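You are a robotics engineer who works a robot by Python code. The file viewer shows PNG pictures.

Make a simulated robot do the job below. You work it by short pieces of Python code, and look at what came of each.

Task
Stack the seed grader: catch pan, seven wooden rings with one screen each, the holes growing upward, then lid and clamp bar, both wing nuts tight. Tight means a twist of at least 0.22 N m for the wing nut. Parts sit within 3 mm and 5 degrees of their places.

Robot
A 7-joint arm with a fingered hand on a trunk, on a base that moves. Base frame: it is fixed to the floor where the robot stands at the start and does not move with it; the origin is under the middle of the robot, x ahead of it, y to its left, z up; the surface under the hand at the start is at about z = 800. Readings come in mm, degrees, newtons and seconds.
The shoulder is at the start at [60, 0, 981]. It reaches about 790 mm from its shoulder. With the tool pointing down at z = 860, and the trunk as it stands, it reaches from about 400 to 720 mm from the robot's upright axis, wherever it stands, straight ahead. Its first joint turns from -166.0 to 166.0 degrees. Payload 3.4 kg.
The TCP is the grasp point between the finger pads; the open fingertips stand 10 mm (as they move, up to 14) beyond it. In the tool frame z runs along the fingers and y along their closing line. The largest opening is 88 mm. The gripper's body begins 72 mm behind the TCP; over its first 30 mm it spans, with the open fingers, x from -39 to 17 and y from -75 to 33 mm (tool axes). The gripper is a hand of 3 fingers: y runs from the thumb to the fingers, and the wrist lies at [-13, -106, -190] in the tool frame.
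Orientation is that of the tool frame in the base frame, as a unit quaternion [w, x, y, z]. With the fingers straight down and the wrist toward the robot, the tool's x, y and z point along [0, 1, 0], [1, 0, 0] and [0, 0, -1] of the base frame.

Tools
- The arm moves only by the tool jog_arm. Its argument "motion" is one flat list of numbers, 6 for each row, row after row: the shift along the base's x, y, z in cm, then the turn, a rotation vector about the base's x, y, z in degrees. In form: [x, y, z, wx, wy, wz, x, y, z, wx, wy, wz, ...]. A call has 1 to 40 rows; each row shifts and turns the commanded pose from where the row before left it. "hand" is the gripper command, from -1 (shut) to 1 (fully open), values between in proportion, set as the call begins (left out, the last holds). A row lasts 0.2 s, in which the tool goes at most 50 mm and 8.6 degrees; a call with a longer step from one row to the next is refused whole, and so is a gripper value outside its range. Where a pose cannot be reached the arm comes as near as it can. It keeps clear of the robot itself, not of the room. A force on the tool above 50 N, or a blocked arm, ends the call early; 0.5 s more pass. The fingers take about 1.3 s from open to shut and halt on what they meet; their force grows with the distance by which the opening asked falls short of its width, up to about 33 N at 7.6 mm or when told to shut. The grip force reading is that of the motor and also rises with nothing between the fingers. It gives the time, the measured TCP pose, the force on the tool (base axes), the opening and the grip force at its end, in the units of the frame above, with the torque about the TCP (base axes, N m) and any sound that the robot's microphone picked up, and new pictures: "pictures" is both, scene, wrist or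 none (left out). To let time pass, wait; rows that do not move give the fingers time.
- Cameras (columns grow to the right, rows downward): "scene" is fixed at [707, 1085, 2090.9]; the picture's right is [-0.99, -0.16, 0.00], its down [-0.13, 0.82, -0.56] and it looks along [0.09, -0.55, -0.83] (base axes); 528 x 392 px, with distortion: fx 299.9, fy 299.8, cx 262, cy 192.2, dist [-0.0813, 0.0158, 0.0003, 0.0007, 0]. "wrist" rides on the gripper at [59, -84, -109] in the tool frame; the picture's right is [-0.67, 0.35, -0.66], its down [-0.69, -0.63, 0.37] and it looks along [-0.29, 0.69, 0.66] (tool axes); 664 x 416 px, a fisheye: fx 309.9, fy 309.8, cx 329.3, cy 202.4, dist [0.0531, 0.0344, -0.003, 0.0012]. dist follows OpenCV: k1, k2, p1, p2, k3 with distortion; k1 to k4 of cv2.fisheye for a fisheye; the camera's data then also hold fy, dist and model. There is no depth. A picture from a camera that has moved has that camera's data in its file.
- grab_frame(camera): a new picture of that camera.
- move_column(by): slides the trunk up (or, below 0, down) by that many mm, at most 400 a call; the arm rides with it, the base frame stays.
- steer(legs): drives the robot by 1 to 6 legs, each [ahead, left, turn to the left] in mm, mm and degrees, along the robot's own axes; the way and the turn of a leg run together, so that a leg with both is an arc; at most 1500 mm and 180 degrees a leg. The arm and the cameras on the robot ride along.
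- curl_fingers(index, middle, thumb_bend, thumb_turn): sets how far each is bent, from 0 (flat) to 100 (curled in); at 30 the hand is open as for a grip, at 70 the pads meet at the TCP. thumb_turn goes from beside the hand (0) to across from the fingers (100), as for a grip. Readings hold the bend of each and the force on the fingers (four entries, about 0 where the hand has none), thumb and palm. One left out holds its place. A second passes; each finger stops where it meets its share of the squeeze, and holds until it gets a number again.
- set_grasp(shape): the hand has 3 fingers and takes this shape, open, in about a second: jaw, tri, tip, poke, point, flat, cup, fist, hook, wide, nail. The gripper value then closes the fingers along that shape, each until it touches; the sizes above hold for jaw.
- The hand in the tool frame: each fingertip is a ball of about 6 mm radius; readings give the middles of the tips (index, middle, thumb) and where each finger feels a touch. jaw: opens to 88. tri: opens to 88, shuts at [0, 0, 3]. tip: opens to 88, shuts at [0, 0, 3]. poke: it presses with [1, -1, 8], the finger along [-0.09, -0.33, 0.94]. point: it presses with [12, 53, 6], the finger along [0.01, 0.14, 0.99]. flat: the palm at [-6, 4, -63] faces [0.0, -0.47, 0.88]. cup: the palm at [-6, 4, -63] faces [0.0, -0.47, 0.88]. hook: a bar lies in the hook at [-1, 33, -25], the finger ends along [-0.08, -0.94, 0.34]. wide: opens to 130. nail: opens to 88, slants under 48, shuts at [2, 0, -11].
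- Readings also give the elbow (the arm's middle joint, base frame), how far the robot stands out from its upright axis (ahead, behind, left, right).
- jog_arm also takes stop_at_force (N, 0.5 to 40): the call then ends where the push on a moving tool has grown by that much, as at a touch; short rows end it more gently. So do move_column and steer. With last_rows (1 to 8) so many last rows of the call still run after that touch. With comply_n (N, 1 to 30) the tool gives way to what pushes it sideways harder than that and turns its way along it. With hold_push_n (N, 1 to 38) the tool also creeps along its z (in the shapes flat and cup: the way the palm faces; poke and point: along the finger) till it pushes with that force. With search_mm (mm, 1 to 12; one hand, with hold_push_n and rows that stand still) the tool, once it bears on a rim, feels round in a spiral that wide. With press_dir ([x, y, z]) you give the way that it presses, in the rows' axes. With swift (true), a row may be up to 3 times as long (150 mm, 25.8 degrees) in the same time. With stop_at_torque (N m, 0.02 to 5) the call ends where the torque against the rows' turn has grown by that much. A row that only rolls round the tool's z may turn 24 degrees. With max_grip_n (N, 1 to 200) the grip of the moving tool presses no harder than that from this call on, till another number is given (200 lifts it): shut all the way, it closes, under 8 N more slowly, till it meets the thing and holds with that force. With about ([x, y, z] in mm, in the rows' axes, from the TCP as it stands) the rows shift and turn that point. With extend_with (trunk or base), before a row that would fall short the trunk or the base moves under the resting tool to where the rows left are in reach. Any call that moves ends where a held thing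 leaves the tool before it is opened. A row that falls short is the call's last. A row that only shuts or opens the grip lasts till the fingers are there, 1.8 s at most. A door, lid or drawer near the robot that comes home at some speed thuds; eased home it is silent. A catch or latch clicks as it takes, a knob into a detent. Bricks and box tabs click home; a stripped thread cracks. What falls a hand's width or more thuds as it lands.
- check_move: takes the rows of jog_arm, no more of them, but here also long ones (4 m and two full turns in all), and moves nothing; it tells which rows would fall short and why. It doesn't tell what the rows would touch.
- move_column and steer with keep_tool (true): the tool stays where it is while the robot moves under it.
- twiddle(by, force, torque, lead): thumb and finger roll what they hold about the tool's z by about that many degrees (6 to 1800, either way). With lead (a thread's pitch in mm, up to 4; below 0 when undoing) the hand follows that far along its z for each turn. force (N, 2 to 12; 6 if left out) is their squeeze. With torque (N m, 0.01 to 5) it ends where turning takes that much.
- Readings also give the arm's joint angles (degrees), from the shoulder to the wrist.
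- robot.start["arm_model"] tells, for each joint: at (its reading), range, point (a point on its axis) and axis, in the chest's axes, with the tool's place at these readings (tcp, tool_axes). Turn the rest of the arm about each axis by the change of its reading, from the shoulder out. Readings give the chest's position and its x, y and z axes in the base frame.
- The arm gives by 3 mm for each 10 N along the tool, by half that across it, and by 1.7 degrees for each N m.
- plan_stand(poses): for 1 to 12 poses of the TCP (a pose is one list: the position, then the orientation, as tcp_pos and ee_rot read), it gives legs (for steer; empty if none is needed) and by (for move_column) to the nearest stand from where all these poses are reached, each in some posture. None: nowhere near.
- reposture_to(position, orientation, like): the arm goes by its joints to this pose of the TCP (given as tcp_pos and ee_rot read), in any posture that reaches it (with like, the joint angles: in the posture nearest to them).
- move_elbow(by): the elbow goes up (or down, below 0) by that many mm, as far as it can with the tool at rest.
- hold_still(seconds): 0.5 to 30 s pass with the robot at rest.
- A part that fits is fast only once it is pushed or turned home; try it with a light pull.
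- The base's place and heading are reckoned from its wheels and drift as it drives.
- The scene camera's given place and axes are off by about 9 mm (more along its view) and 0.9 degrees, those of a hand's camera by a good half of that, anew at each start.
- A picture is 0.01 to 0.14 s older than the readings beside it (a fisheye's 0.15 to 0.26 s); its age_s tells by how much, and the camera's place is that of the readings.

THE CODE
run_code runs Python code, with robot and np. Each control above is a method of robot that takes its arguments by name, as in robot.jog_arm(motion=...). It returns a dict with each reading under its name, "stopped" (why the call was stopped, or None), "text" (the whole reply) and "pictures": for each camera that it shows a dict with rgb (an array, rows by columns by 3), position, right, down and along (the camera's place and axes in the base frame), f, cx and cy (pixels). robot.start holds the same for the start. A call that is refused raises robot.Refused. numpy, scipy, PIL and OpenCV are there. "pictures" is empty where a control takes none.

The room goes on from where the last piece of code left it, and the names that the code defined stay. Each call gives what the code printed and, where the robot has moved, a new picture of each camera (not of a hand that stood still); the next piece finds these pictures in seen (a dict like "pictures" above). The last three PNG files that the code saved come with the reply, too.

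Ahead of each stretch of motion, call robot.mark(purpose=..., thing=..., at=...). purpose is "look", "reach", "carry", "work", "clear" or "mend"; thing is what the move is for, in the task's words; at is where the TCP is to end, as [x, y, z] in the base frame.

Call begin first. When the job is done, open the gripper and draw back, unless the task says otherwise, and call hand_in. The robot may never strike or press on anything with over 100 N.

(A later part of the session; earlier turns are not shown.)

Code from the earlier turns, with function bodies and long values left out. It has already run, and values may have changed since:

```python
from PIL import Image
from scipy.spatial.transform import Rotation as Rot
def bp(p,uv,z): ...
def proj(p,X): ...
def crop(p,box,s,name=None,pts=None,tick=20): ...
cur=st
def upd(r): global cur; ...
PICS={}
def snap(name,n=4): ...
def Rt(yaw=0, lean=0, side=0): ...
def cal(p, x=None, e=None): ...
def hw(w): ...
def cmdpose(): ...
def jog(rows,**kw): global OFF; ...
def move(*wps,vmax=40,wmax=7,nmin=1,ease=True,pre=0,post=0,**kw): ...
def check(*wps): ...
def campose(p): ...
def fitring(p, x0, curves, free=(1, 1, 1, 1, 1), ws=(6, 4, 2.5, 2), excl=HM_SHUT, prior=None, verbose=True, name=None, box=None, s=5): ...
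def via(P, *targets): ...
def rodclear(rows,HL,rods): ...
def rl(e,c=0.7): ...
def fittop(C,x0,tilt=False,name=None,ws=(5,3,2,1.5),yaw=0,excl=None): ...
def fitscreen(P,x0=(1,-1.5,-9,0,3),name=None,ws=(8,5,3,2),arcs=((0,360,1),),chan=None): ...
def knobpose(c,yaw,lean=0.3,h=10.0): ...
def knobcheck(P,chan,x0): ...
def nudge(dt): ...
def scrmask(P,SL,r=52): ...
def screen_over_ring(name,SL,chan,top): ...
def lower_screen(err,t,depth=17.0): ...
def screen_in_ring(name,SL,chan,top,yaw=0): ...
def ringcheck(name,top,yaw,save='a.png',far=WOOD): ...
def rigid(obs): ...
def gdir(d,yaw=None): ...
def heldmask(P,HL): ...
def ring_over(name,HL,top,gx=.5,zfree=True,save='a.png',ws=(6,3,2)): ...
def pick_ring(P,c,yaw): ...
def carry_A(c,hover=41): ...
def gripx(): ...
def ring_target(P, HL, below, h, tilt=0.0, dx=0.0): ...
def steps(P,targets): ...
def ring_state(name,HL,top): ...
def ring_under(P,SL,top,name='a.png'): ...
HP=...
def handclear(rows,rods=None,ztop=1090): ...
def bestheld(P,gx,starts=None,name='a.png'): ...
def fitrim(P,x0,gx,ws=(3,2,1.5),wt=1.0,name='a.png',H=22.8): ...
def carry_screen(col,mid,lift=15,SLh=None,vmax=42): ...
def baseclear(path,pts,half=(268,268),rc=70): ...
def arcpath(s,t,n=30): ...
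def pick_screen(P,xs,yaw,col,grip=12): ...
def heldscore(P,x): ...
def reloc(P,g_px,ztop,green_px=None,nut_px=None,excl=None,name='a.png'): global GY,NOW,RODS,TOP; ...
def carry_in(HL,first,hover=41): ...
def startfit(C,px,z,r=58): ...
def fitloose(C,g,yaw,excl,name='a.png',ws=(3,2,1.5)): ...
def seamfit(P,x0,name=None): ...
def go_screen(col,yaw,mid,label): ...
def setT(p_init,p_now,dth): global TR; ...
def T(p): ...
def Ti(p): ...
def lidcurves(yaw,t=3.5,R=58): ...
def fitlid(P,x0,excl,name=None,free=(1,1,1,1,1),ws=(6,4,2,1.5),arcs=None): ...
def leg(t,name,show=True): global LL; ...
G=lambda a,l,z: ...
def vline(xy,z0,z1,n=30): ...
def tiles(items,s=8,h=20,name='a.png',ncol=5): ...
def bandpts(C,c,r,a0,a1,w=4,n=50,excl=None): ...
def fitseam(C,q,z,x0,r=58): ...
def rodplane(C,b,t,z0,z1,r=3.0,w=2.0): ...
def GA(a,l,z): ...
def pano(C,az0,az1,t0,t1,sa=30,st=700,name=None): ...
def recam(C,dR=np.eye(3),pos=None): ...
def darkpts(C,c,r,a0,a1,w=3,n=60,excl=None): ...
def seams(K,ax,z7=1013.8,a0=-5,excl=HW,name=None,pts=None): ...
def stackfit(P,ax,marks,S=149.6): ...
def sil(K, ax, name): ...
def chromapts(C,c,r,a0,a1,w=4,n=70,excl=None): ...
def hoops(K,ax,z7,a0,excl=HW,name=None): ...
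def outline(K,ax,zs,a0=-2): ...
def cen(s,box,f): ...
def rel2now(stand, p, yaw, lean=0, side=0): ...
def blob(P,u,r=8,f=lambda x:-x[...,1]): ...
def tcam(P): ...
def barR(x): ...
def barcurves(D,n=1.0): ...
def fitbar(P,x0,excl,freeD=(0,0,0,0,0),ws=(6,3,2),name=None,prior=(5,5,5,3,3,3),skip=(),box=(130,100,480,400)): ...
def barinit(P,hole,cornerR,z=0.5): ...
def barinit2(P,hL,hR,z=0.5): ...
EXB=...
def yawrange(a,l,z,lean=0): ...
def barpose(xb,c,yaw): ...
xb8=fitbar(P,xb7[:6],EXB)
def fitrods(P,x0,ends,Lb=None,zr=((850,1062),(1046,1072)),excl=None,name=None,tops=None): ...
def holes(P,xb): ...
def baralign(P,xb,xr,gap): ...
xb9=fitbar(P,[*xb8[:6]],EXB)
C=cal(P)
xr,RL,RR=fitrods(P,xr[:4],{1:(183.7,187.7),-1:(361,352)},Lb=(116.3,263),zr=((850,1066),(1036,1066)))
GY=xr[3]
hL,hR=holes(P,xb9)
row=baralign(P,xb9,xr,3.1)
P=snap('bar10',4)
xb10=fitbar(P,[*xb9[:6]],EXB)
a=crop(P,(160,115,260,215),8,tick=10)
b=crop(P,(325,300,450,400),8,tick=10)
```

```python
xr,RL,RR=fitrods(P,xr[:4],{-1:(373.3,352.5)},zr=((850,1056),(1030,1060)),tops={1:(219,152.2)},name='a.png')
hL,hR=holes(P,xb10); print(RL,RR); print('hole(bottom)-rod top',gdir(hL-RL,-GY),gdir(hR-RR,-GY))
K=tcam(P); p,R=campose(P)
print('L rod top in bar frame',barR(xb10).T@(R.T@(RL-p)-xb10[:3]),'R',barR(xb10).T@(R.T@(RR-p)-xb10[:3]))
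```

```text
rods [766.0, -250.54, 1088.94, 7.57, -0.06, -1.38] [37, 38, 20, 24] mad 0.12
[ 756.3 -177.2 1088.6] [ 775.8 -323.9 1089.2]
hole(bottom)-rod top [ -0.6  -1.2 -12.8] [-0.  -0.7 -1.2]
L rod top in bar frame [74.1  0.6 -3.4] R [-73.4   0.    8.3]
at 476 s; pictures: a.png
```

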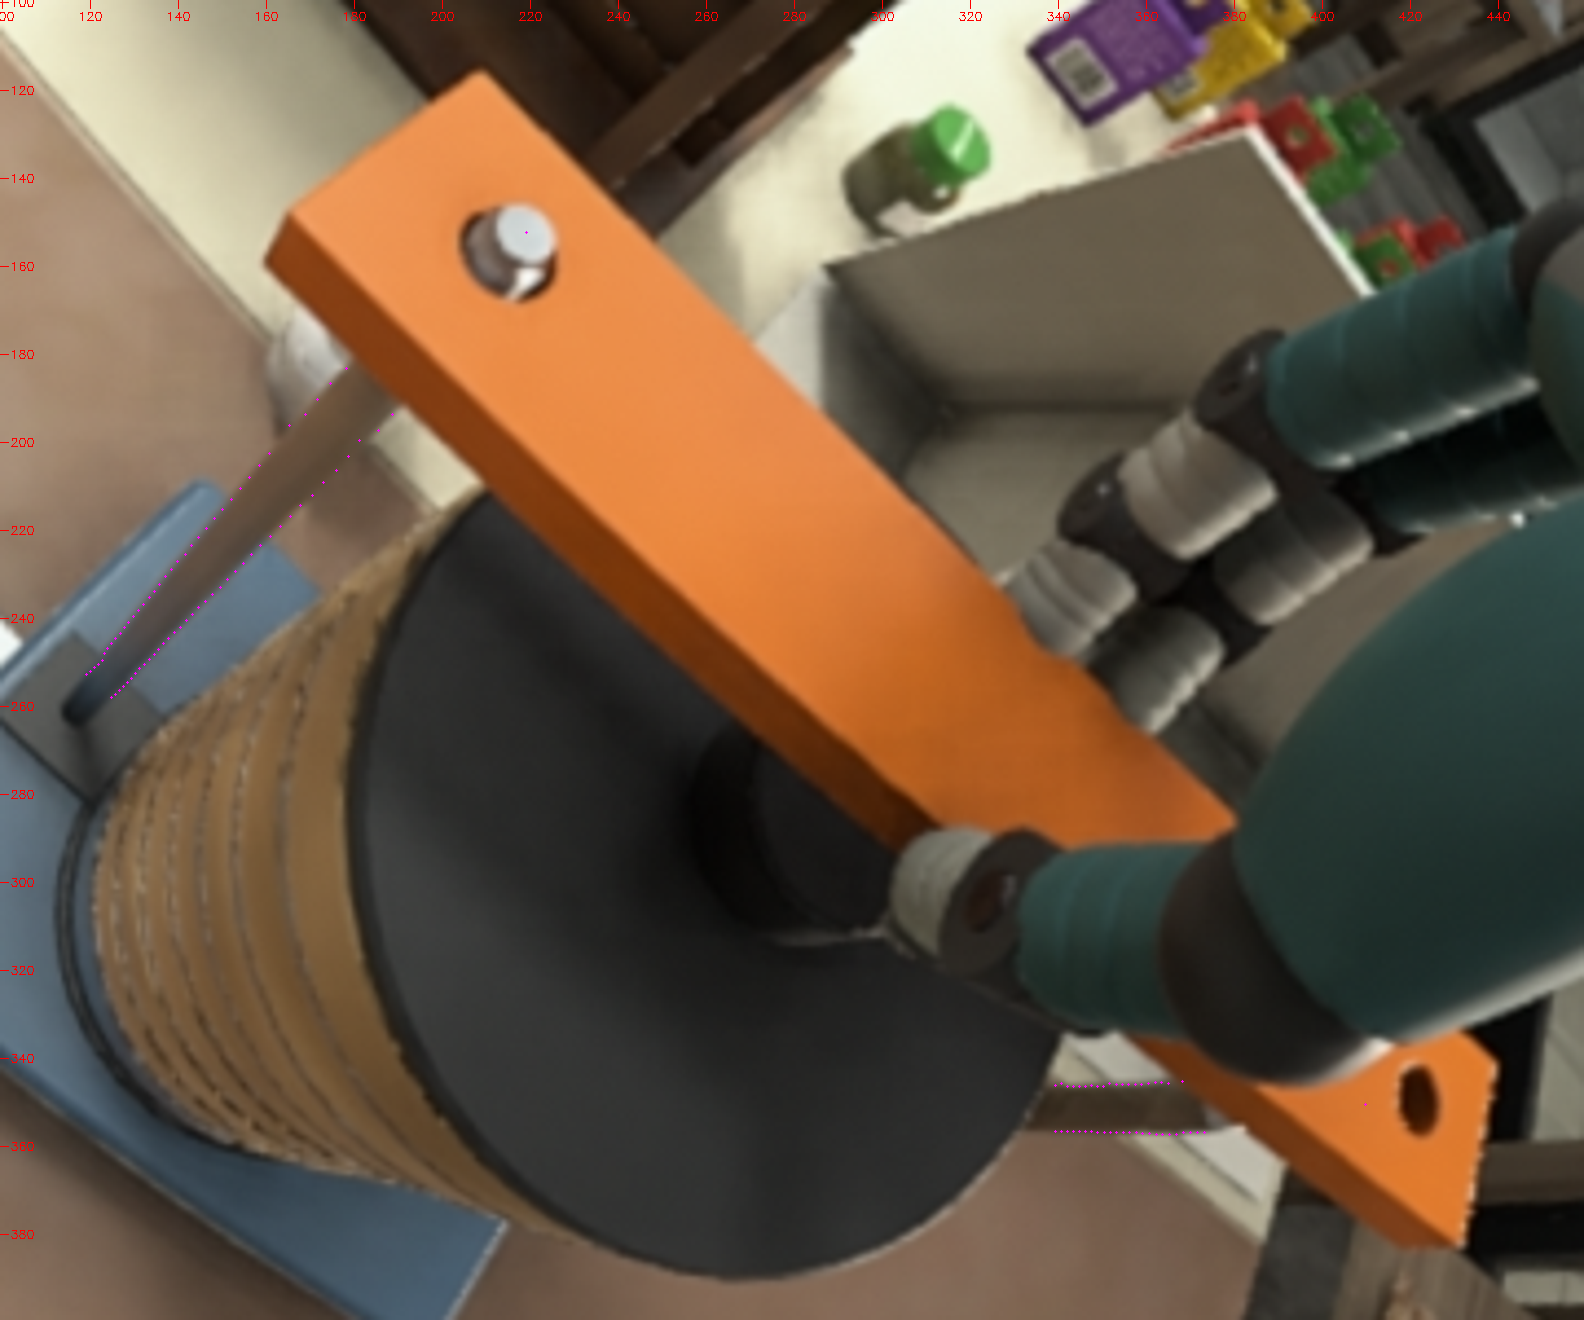

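```python
GY=7.8
p,R=campose(P); piv=p+R@(barR(xb10)@[74,0,5]+xb10[:3])
def rot_about(p,piv,rv): return piv+Rot.from_rotvec(np.radians(rv)).as_matrix()@(p-piv)-p
rv=gdir([4.4,0,0]); d=rot_about(p,piv,rv); print(d)
rows=[[*(gdir([0.2,1.0,0])/10),0,0,0]]+[[*(d/30),*(rv/3)]]*3+[[0]*6]
r=jog(rows,stop_at_force=4)
P=snap('bar11',4); xb11=fitbar(P,[*xb10[:6]],EXB)
a=crop(P,(160,115,260,215),8,tick=10); b=crop(P,(325,300,450,400),8,tick=10); Image.fromarray(np.hstack([a,b])).save('a.png')
```

```text
[ 0.1 -0.7 -5.5]
t=477.2 p=[ 767.3 -246.2 1087.2] ypl=[8.4 1.  0.7] F=[0.8, -0.1, -1.7] T=[0.02, -0.04, -0.03] w=21.2 g=13.7 stop=None
   meas-cmd [-0.3 -1.8  0.6] rot [ 0.1 -0.1 -0.2] ff [10.8, 3.1, 0.0, 0.0, 13.8, 0.0] touch [[5.4, 12.1, 2.8], [-10.2, 11.8, 3.1], [-0.5, -15.8, 1.3]]
bar [-1.76, -2.37, 0.56, 0.99, 1.98, 0.64, 90.0, 14.0, 9.5, 74.0, 4.8] {'far': 38, 'near': 53, 'low': 54, 'endL': 16, 'endR': 16, 'hole1': 23, 'hole-1': 15} mad 0.13
at 477 s; pictures: scene, wrist, a.png
```

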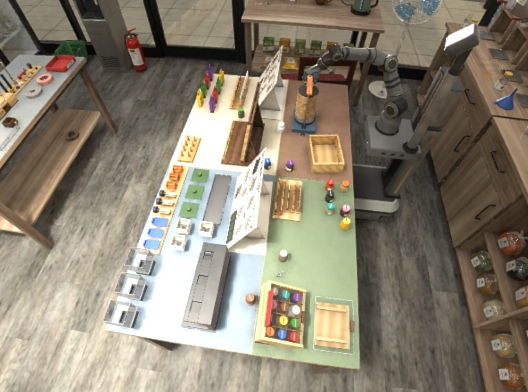

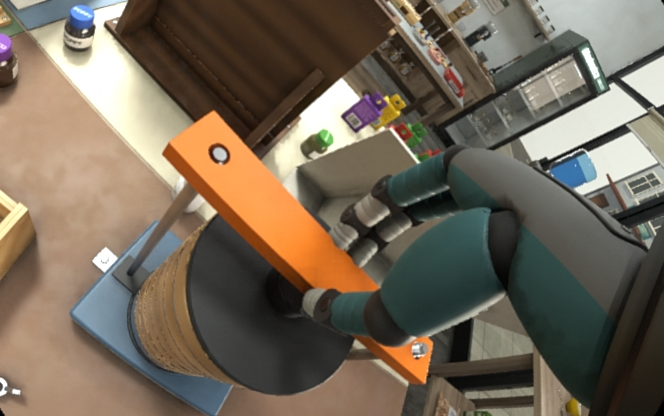

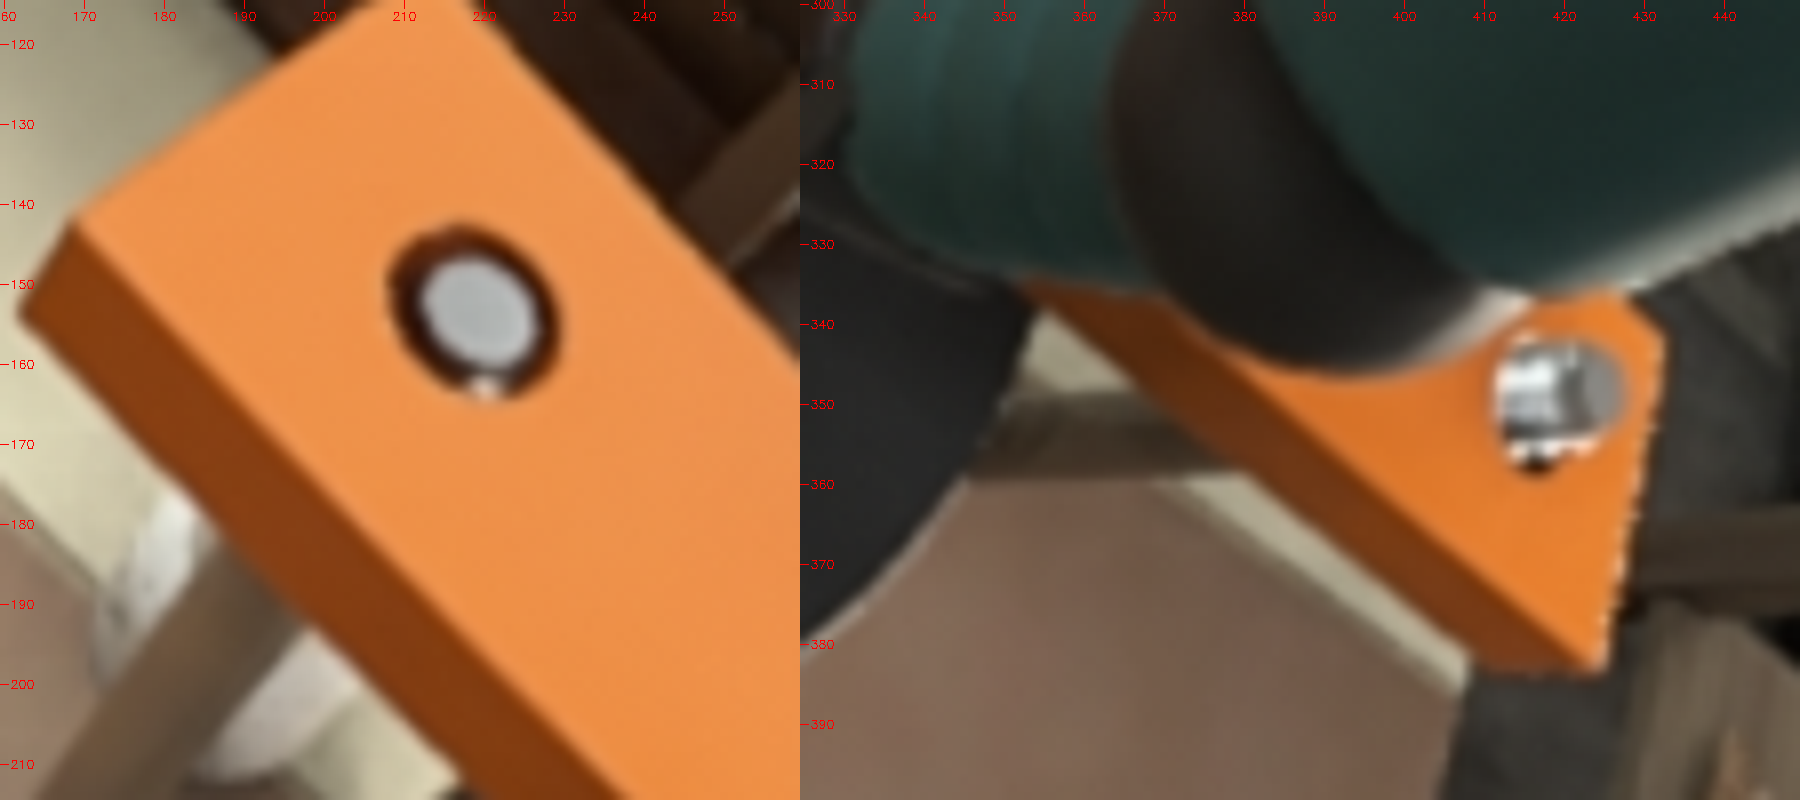

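```python
rv=gdir([-2.4,0,0])
rows=[[0,0,-.4,*(rv/2)]]*2+[[0,0,-.4,0,0,0]]*2+[[0,0,-.2,0,0,0]]*4
r=jog(rows,stop_at_force=3.5)
upd(robot.hold_still(seconds=0.5)); print(cur['mean force'])
P=snap('bar12',4); xb12=fitbar(P,[*xb11[:3],1,0.5,.6],EXB)
p,R=campose(P); print('bar top z',(p+R@xb12[:3]), 'tilt',np.degrees((R@barR(xb12))[2,:2]))
crop(P,(130,90,480,410),4.4,'a.png')
```

```text
t=479.1 p=[ 766.  -245.7 1070.7] ypl=[ 8.6  0.9 -1.6] F=[0.4, -1.2, 0.2] T=[0.02, 0.02, -0.02] w=21.5 g=14.0 stop=stopped in row 7: the force on the tool changed by as much as was asked; the commanded pose now lies on the row's line, as far along as the tool got
   meas-cmd [-1.6 -1.3  8.1] rot [ 0.1 -0.  -0. ] ff [11.0, 3.0, 0.0, 0.0, 13.9, 0.0] touch [[4.8, 12.2, 2.9], [-9.6, 12.0, 3.5], [0.7, -16.3, 1.9]]
time_s: 479.1
tcp_pos: [766.0, -245.7, 1070.7]
ee_rot: [0.016, 0.652, 0.758, -0.003]
contact_force: [0.4, -1.2, 0.2]
torque: [0.02, 0.02, -0.02]
grip_width: 21.5
grasp_force: 14.0
shape: wide
bend: [62.0, 61.0, 57.0, 100.0]
finger forces: [11.0, 3.0, 0.0, 0.0, 13.9, 0.0]
fingertips: [[5.6, 15.0, 2.7], [-11.3, 15.8, 3.0], [-0.6, -19.0, 1.8]]
touch: [[4.8, 12.2, 2.9], [-9.6, 12.0, 3.5], [0.7, -16.3, 1.9]]
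joint angles: [-134.7, -26.6, -111.9, 73.9, -38.9, 59.7, 20.7]
elbow: [382.1, -395.7, 1200.1]
joints allow a turn about the tool's z of: [60.0, -70.0]
trunk travel left (down, up): [-446.0, 144.0]
robot x, y, heading: [198.3, -350.6, 8.3]
stands out: [625.0, 270.0, 280.0, 277.0]
chest position: [198.7, -350.9, 973.1]
chest axes: [[0.9894, 0.1454, 0.0001], [-0.1454, 0.9894, -0.0003], [-0.0001, 0.0003, 1.0]]
stopped in row 7: the force on the tool changed by as much as was asked; the commanded pose now lies on the row's line, as far along as the tool got
[0.26, -0.96, -0.99]
bar [-1.15, -1.53, -0.86, -3.22, 1.18, -0.41, 90.0, 14.0, 9.5, 74.0, 4.8] {'far': 12, 'near': 14, 'low': 28, 'endL': 16, 'hole1': 8, 'hole-1': 8} mad 0.59
bar top z [ 765.9 -248.  1071.2] tilt [-0.6  4. ]
at 480 s; pictures: scene, wrist, a.png
```

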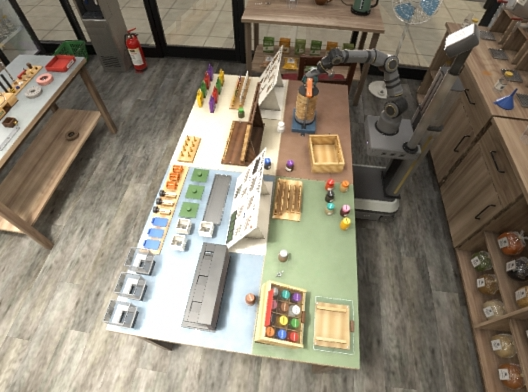

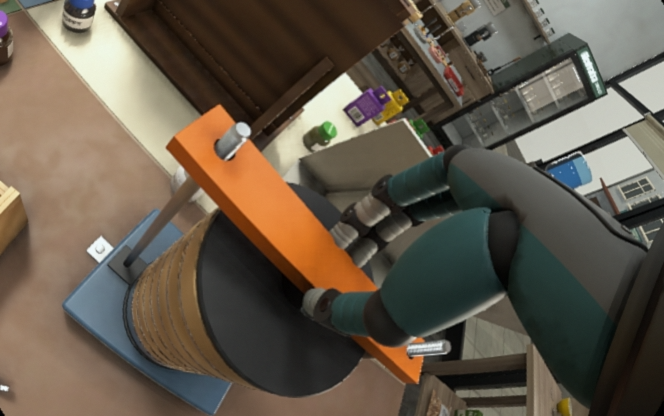

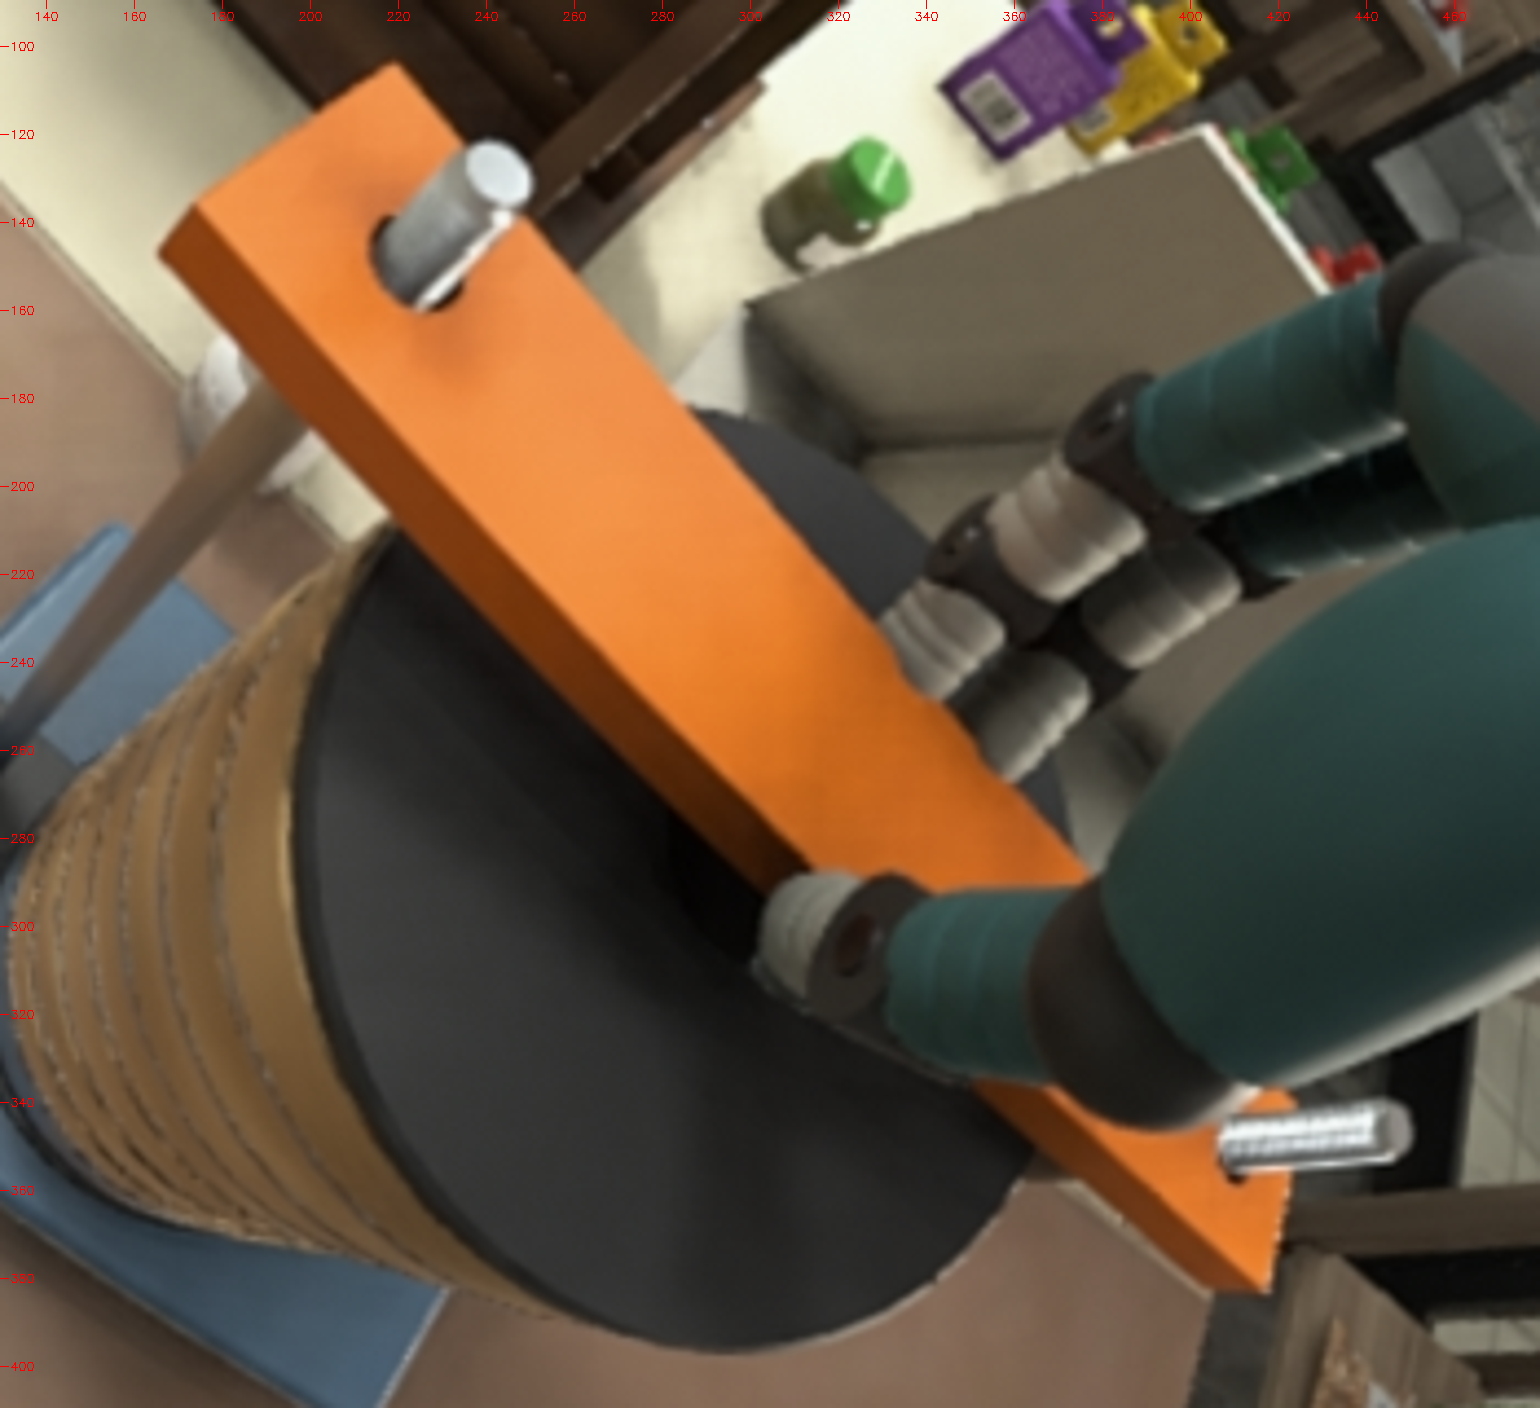

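```python
xb12=fitbar(P,[-1.8,-2.3,.5,1,5,.6],EXB,skip=('hole1','hole-1'))
p,R=campose(P); print('bar top z',(p+R@xb12[:3]), 'tilt',np.degrees((R@barR(xb12))[2,:2]))
xr,RL,RR=fitrods(P,xr[:4],{},zr=((850,1050),(None,None)),tops={1:(242.7,129.5),-1:(447.7,346.2)},Lb=(126,264.5))
print('L rod top in bar frame',barR(xb12).T@(R.T@(RL-p)-xb12[:3]),'R',barR(xb12).T@(R.T@(RR-p)-xb12[:3]))
xl=fitring(cal(P),[*xr[:2],1043.5,0,0],[(58,0,245,290,1),(58,0,5,40,1),(58,-5,95,235,1)],free=(1,1,1,0,0),excl=EXB,ws=(5,3,2))
```

```text
bar [-1.94, -2.13, 0.64, 1.03, 5.17, 0.61, 90.0, 14.0, 9.5, 74.0, 4.8] {'far': 34, 'near': 53, 'low': 54, 'endL': 16, 'endR': 12} mad 0.15
bar top z [ 765.4 -249.  1069.7] tilt [ 3.5 -0.2]
rods [766.01, -248.86, 1088.97, 8.06, -0.33, 0.21] [38, 37] mad 0.25
L rod top in bar frame [ 75.    0.4 -14.4] R [-72.7   0.6 -24.1]
ring [ 767.5 -251.1 1043.1    0.     0. ] n [10, 1, 49] mad 0.26
at 480 s; pictures: none, as the robot has not moved
```

```python
AX=np.array([765.8,-249.2]); GY=7.9; ZR=1088.9
C7=cal(PICS['bar7'])
print('crate bottom',bp(C7,[(59,268),(137,177)],800),'top',bp(C7,[(56,254),(149,144)],877))
N2=np.array([586.,-173.8]); NY=35.8
Rn=Rt(NY,0)
Q=np.array([*N2,811])+HP@Rn.T
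a,b=bp(C7,[(56,254),(149,144)],877)[:,:2]; u=(b-a)/np.linalg.norm(b-a); n=np.array([u[1],-u[0]])
low=Q[Q[:,2]<885]; print('hand to crate wall',((low[:,:2]-a)@n).min(), 'nut',(N2-a)@n, HP.shape)
p0,Ra=cmdpose()
wps=[(p0+[0,0,22],Rt(GY+1,0)),(GA(-70,15,1097),Rt(GY+4,0)),(GA(-140,55,1040),Rt(GY+14,0)),(np.array([*N2,915])+[4,-8,0],Rn),(np.array([*N2,842]),Rn)]
check(*wps)
```

```text
crate bottom [[ 551.7 -121.9  800. ]
 [ 703.9  -81.9  800. ]] top [[ 553.  -124.   877. ]
 [ 709.3  -75.7  877. ]]
hand to crate wall 30.41255582008963 nut 57.355746904415 (19, 3)
every row is in reach
fingertips at the last pose, as now bent (base frame): [[597.0, -161.0, 838.0], [606.0, -173.0, 838.0], [571.0, -186.0, 839.0]]
at 480 s; pictures: scene, wrist
```

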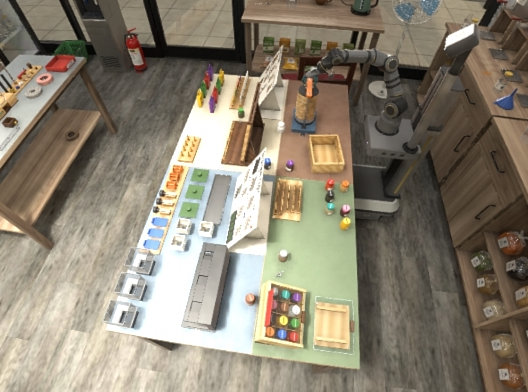

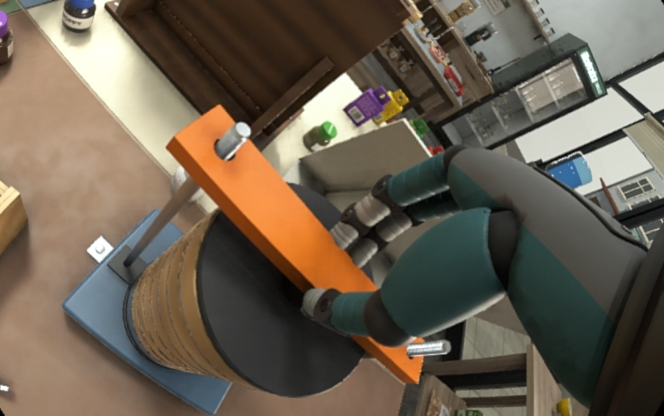

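```python
robot.mark(purpose='clear',thing='clamp bar',at=[float(v) for v in p0+[0,0,22]])
r=move(wps[0],vmax=14,pre=3,post=1,hand=hw(42))
P=snap('bar13',4)
p,R=campose(P); x0=np.r_[R.T@(np.array([*AX,1068])-p),Rot.from_matrix(R.T@Rt(GY,0)).as_rotvec(degrees=True)]
EXB0=[np.array([(288,300),(320,298),(366,294),(385,270),(440,225),(664,150),(664,416),(440,416),(415,350),(392,356),(372,352),(340,358),(288,338)]),np.array([(328,215),(350,188),(400,160),(470,140),(480,220),(400,242),(365,256),(345,250),(328,234)])]
xb13=fitbar(P,x0,EXB0,skip=('hole1','hole-1'),name='a.png')
print('bar top',(p+R@xb13[:3]), 'tilt',np.degrees((R@barR(xb13))[2,:2]))
```

```text
t=482.3 p=[ 766.8 -246.1 1092.2] ypl=[ 9.2 -0.2 -0.1] F=[0.1, -0.8, 1.0] T=[0.0, 0.0, 0.01] w=40.7 g=0.1 stop=None
   meas-cmd [ 0.8 -0.4 -0.5] rot [-0.2  0.1  0.3] ff [0.0, 0.0, 0.0, 0.0, 0.0, 0.0] touch None
bar [-2.47, -1.58, 20.98, -0.06, 3.88, 0.95, 90.0, 14.0, 9.5, 74.0, 4.8] {'far': 45, 'near': 49, 'low': 49, 'endL': 16, 'endR': 11} mad 0.11
bar top [ 766.  -248.4 1070.2] tilt [ 3.8 -0. ]
at 482 s; pictures: scene, wrist, a.png
```

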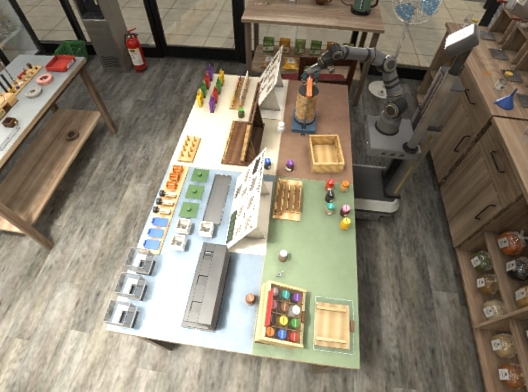

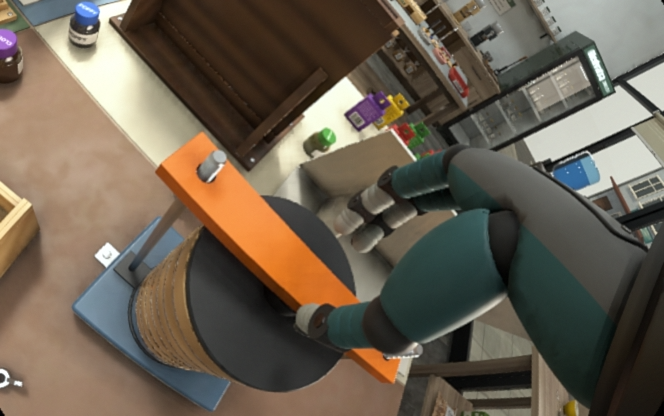

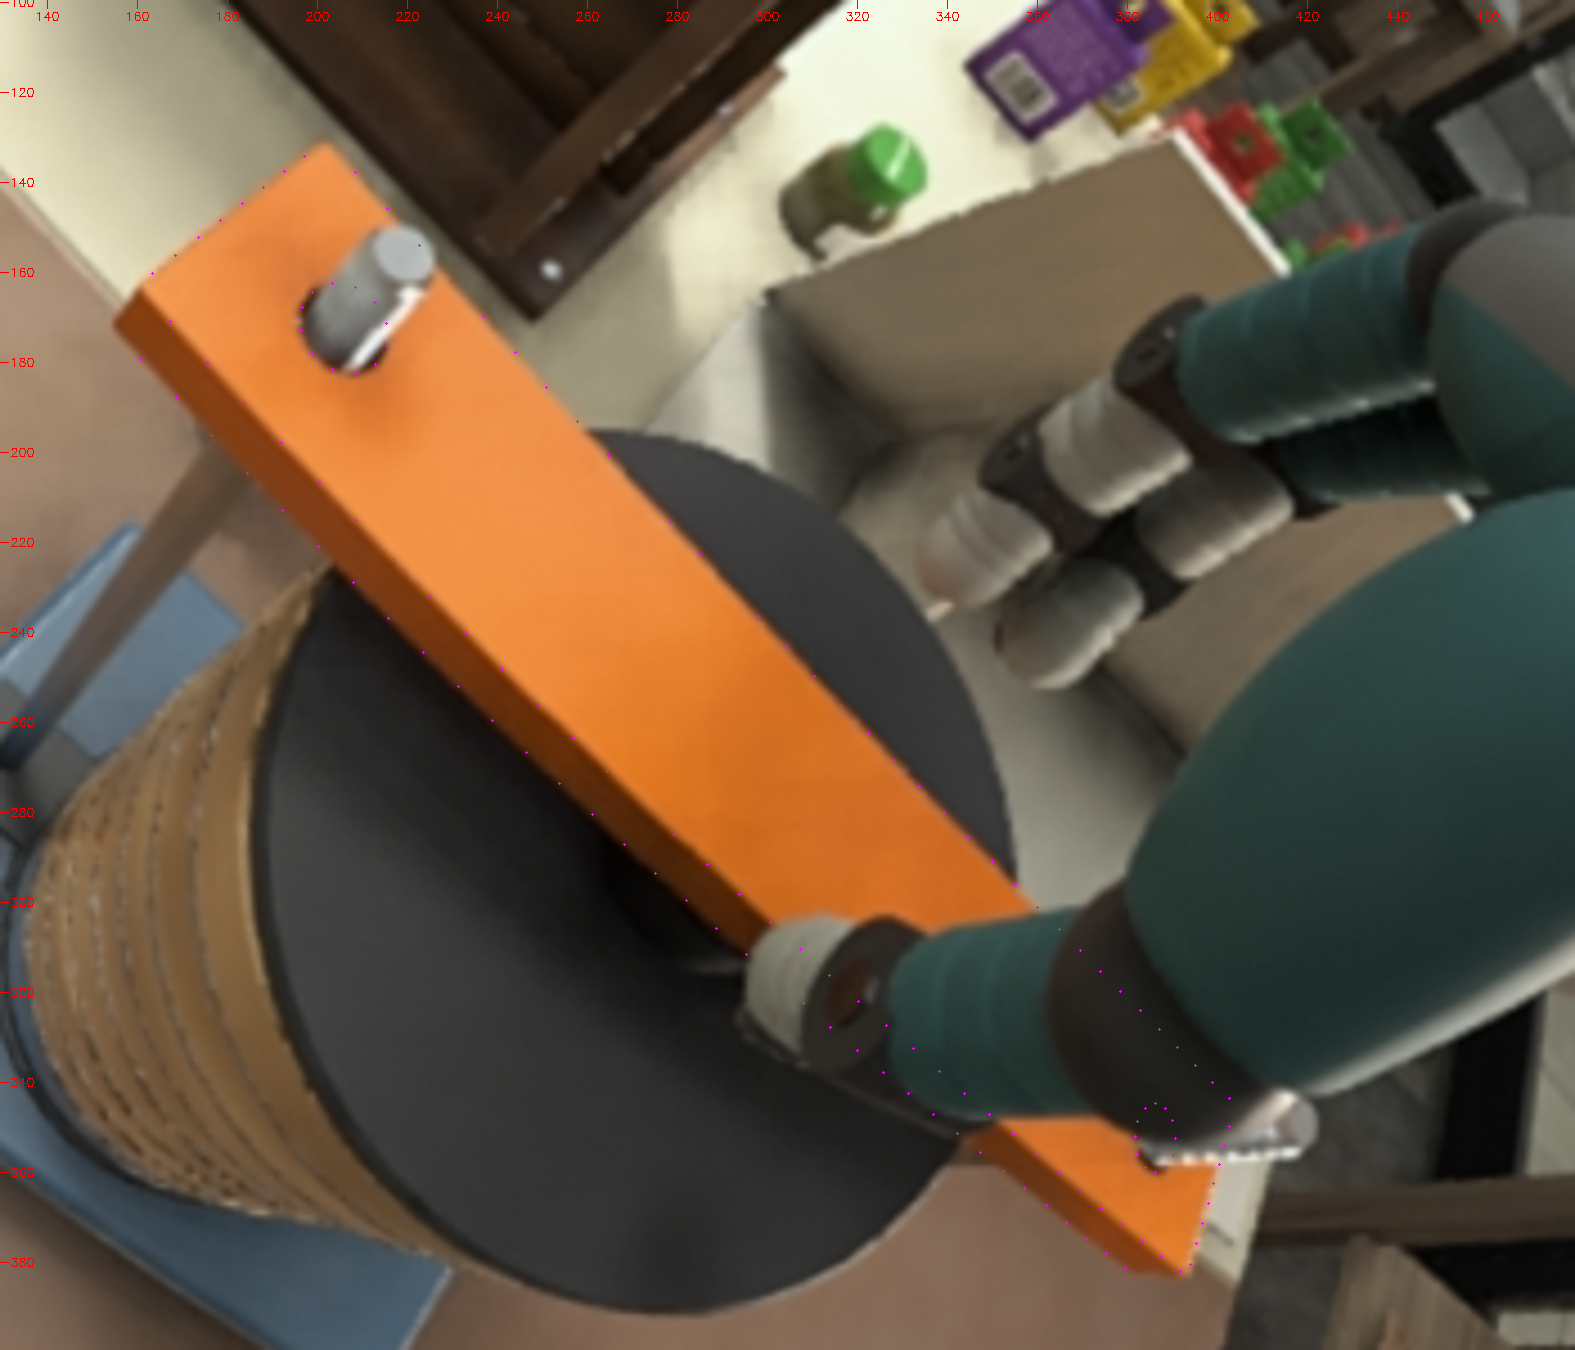

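```python
tip=np.array(cur['fingertips']); print(tip)
tgt=GA(-26.5,46,1077.5)
robot.mark(purpose='mend',thing='clamp bar',at=[float(v) for v in tgt])
w=via(P,(GA(-26.5,46,1088),Rt(GY,0)))
r=move(*w,vmax=25)
r=jog([[0,0,-.3,0,0,0],[0,0,-.2,0,0,0],[0,0,-.2,0,0,0],[0,0,-.2,0,0,0],[0,0,-.15,0,0,0],[0]*6],stop_at_force=6)
P=snap('bar14',4)
def barnow(P,tilt=0,z=1068,name='a.png',ex=None):
    p,R=campose(P); x0=np.r_[R.T@(np.array([*AX,z])-p),Rot.from_matrix(R.T@Rt(GY,0,tilt)).as_rotvec(degrees=True)]
    xb=fitbar(P,x0,ex or EXB0,skip=('hole1','hole-1'),name=name,box=(150,80,520,416))
    print('bar top',(p+R@xb[:3]), 'tilt',np.degrees((R@barR(xb))[2,:2])); return xb
xb14=barnow(P,2,1069)
```

```text
[[  4.1  27.    2.3]
 [-10.4  27.2   2.7]
 [  0.3 -28.2   1.7]]
t=483.5 p=[ 733.1 -208.3 1088.3] ypl=[ 8.  -0.  -0.2] F=[0.5, 0.6, 1.1] T=[-0.01, -0.01, -0.01] w=40.7 g=0.1 stop=None
   meas-cmd [ 1.  -1.  -1.2] rot [-0.2 -0.   0.1] ff [0.0, 0.0, 0.1, 0.0, 0.0, 0.0] touch None
t=485.3 p=[ 734.7 -208.7 1081.9] ypl=[ 8.1  0.5 -0.2] F=[-0.2, 0.4, 0.0] T=[-0.01, 0.02, -0.01] w=40.6 g=0.1 stop=stopped in row 6: the force on the tool changed by as much as was asked; the commanded pose now lies on the row's line, as far along as the tool got
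   meas-cmd [ 2.6 -1.4  2.9] rot [-0.1 -0.5  0.2] ff [0.0, 0.0, 0.0, 0.0, 0.0, 0.0] touch None
time_s: 485.3
tcp_pos: [734.7, -208.7, 1081.9]
ee_rot: [0.004, 0.655, 0.755, 0.002]
contact_force: [-0.2, 0.4, 0.0]
torque: [-0.01, 0.02, -0.01]
grip_width: 40.6
grasp_force: 0.1
shape: wide
bend: [51.0, 51.0, 53.0, 100.0]
finger forces: [0.0, 0.0, 0.0, 0.0, 0.0, 0.0]
fingertips: [[4.1, 27.0, 2.3], [-10.4, 27.2, 2.7], [0.3, -28.2, 1.7]]
joint angles: [-132.9, -21.3, -107.7, 78.0, -35.9, 60.5, 25.9]
elbow: [361.9, -380.5, 1213.0]
joints allow a turn about the tool's z of: [50.0, -80.0]
trunk travel left (down, up): [-447.0, 143.0]
robot x, y, heading: [198.3, -350.6, 8.3]
stands out: [606.0, 270.0, 280.0, 277.0]
chest position: [198.5, -350.8, 973.0]
chest axes: [[0.9894, 0.1455, 0.0002], [-0.1455, 0.9894, -0.0005], [-0.0003, 0.0005, 1.0]]
stopped in row 6: the force on the tool changed by as much as was asked; the commanded pose now lies on the row's line, as far along as the tool got
bar [-42.31, 24.11, 12.06, 0.61, -1.92, 0.91, 90.0, 14.0, 9.5, 74.0, 4.8] {'far': 18, 'near': 31, 'low': 31, 'endL': 16, 'endR': 0} mad 0.16
bar top [ 764.  -247.  1070.3] tilt [-1.9 -0.1]
at 485 s; pictures: scene, wrist, a.png
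```

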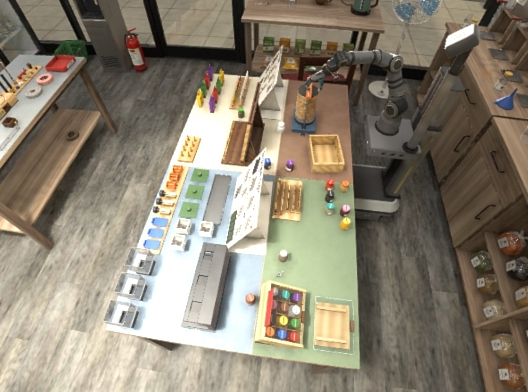

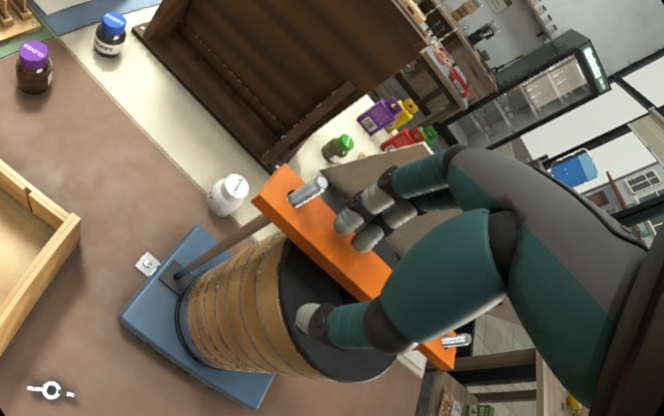

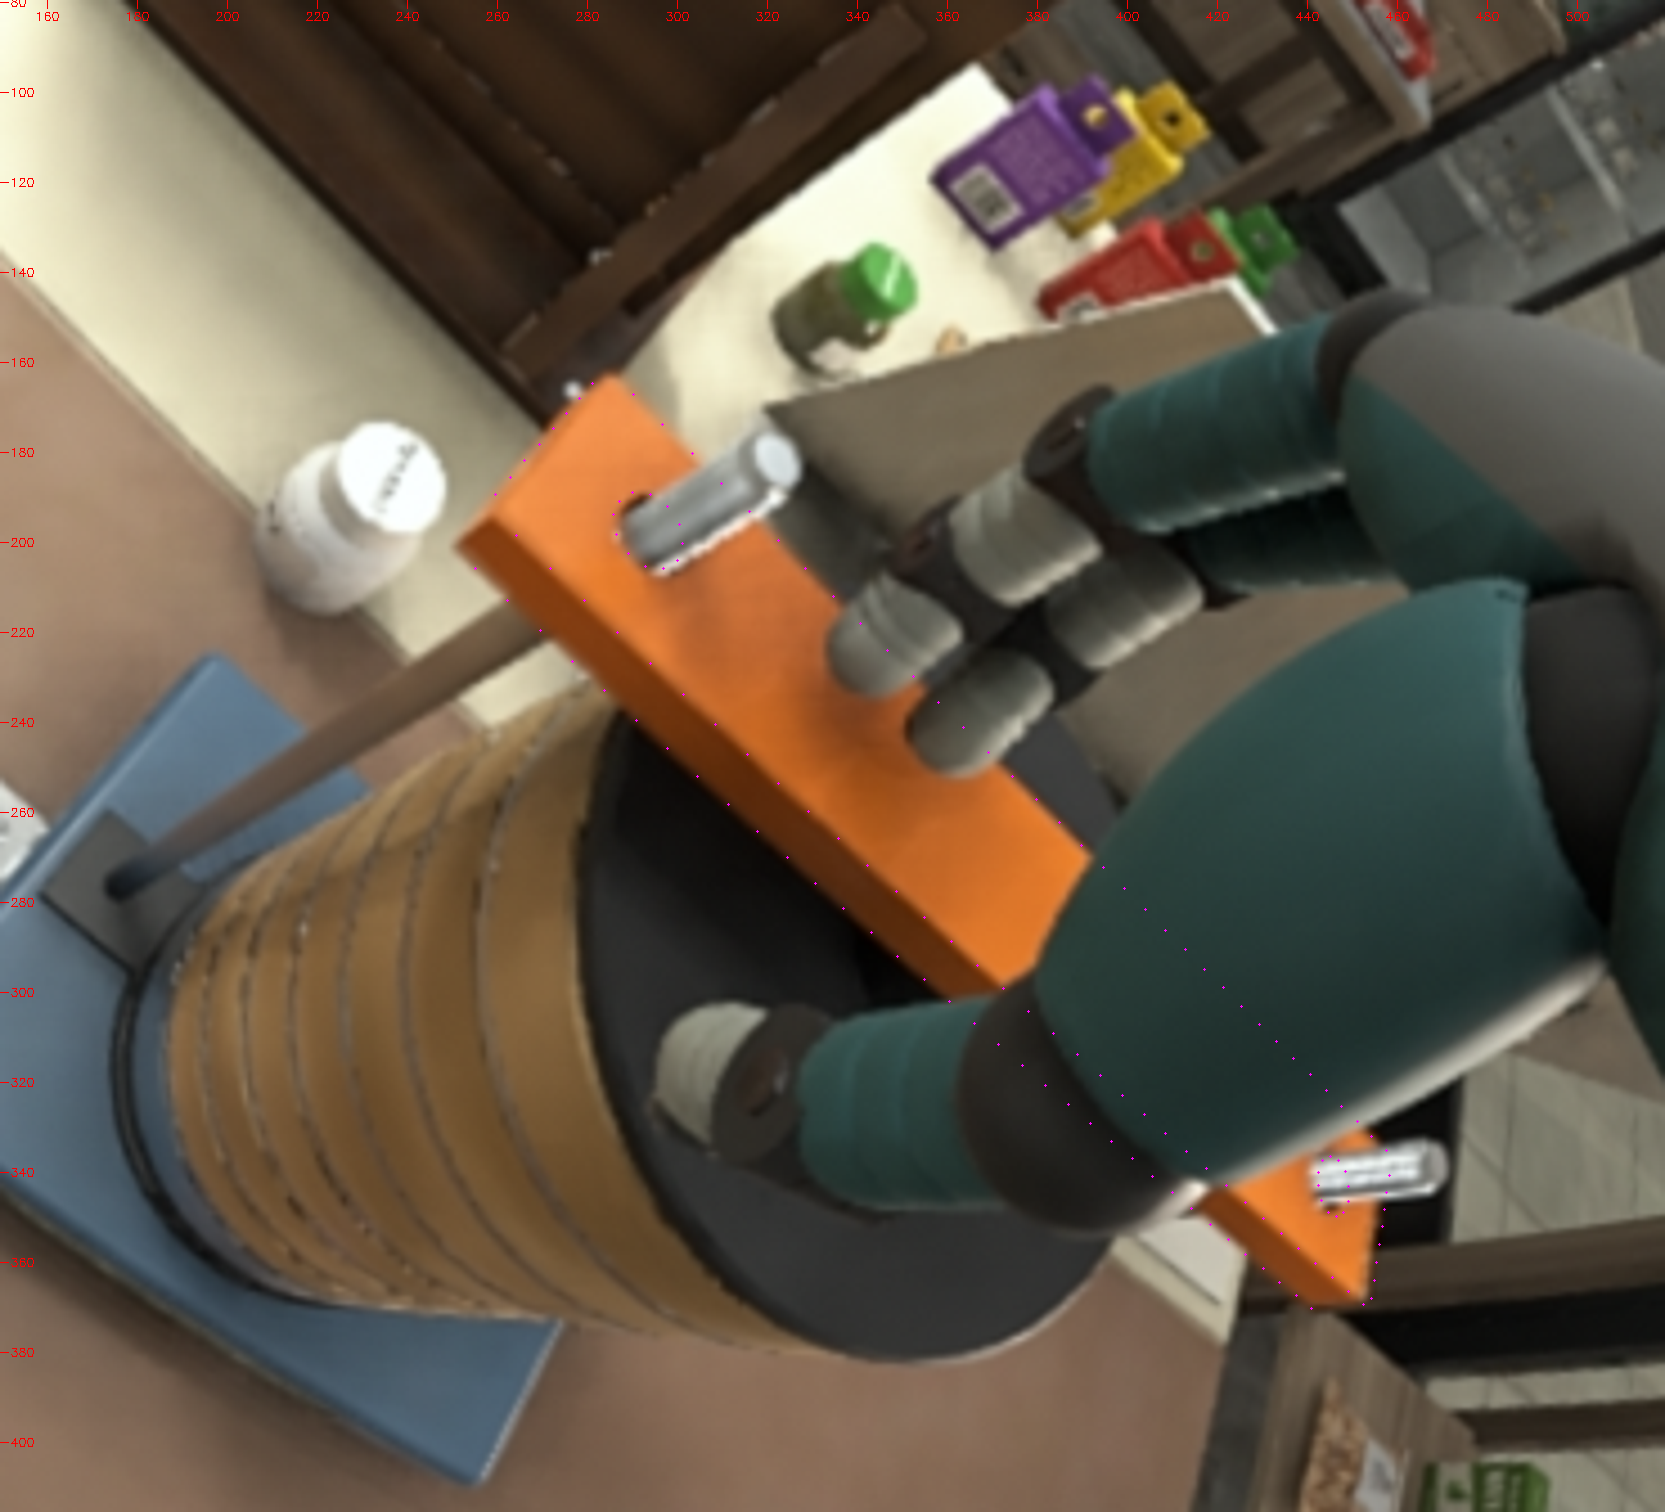

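```python
EXB1=[np.array([(288,300),(320,298),(366,294),(385,270),(440,225),(664,150),(664,416),(520,416),(500,300),(452,328),(416,344),(398,358),(372,352),(340,358),(288,338)]),EXB0[1],np.array([(438,332),(475,328),(475,348),(438,350)])]
for z in (1068,1070): xb14=barnow(P,0,z,ex=EXB1)
xr,RL,RR=fitrods(P,xr[:4],{},zr=((850,1050),(None,None)),tops={1:(322,181.8),-1:(468.5,338.3)},Lb=(175.5,276.5))
p,R=campose(P); print('L rod top in bar frame',barR(xb14).T@(R.T@(RL-p)-xb14[:3]),'R',barR(xb14).T@(R.T@(RR-p)-xb14[:3]))
xl=fitring(cal(P),[*xr[:2],1043.5,0,0],[(58,0,235,262,1),(58,-5,100,230,1)],free=(1,1,1,0,0),excl=EXB1,ws=(5,3,2))
```

```text
bar [-42.3, 24.67, 12.76, 0.41, -1.44, 0.53, 90.0, 14.0, 9.5, 74.0, 4.8] {'far': 19, 'near': 49, 'low': 45, 'endL': 16, 'endR': 9} mad 0.15
bar top [ 764.6 -246.9 1069.6] tilt [-1.4  0.1]
bar [-42.3, 24.66, 12.75, 0.41, -1.44, 0.52, 90.0, 14.0, 9.5, 74.0, 4.8] {'far': 19, 'near': 49, 'low': 45, 'endL': 16, 'endR': 9} mad 0.14
bar top [ 764.6 -246.9 1069.6] tilt [-1.4  0.1]
rods [765.73, -248.18, 1089.12, 7.74, -0.25, 0.05] [37, 39] mad 0.17
L rod top in bar frame [ 72.1   0.8 -21. ] R [-75.9   1.3 -18. ]
ring [ 767.6 -251.1 1043.1    0.     0. ] n [8, 47] mad 0.26
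at 485 s; pictures: a.png
```

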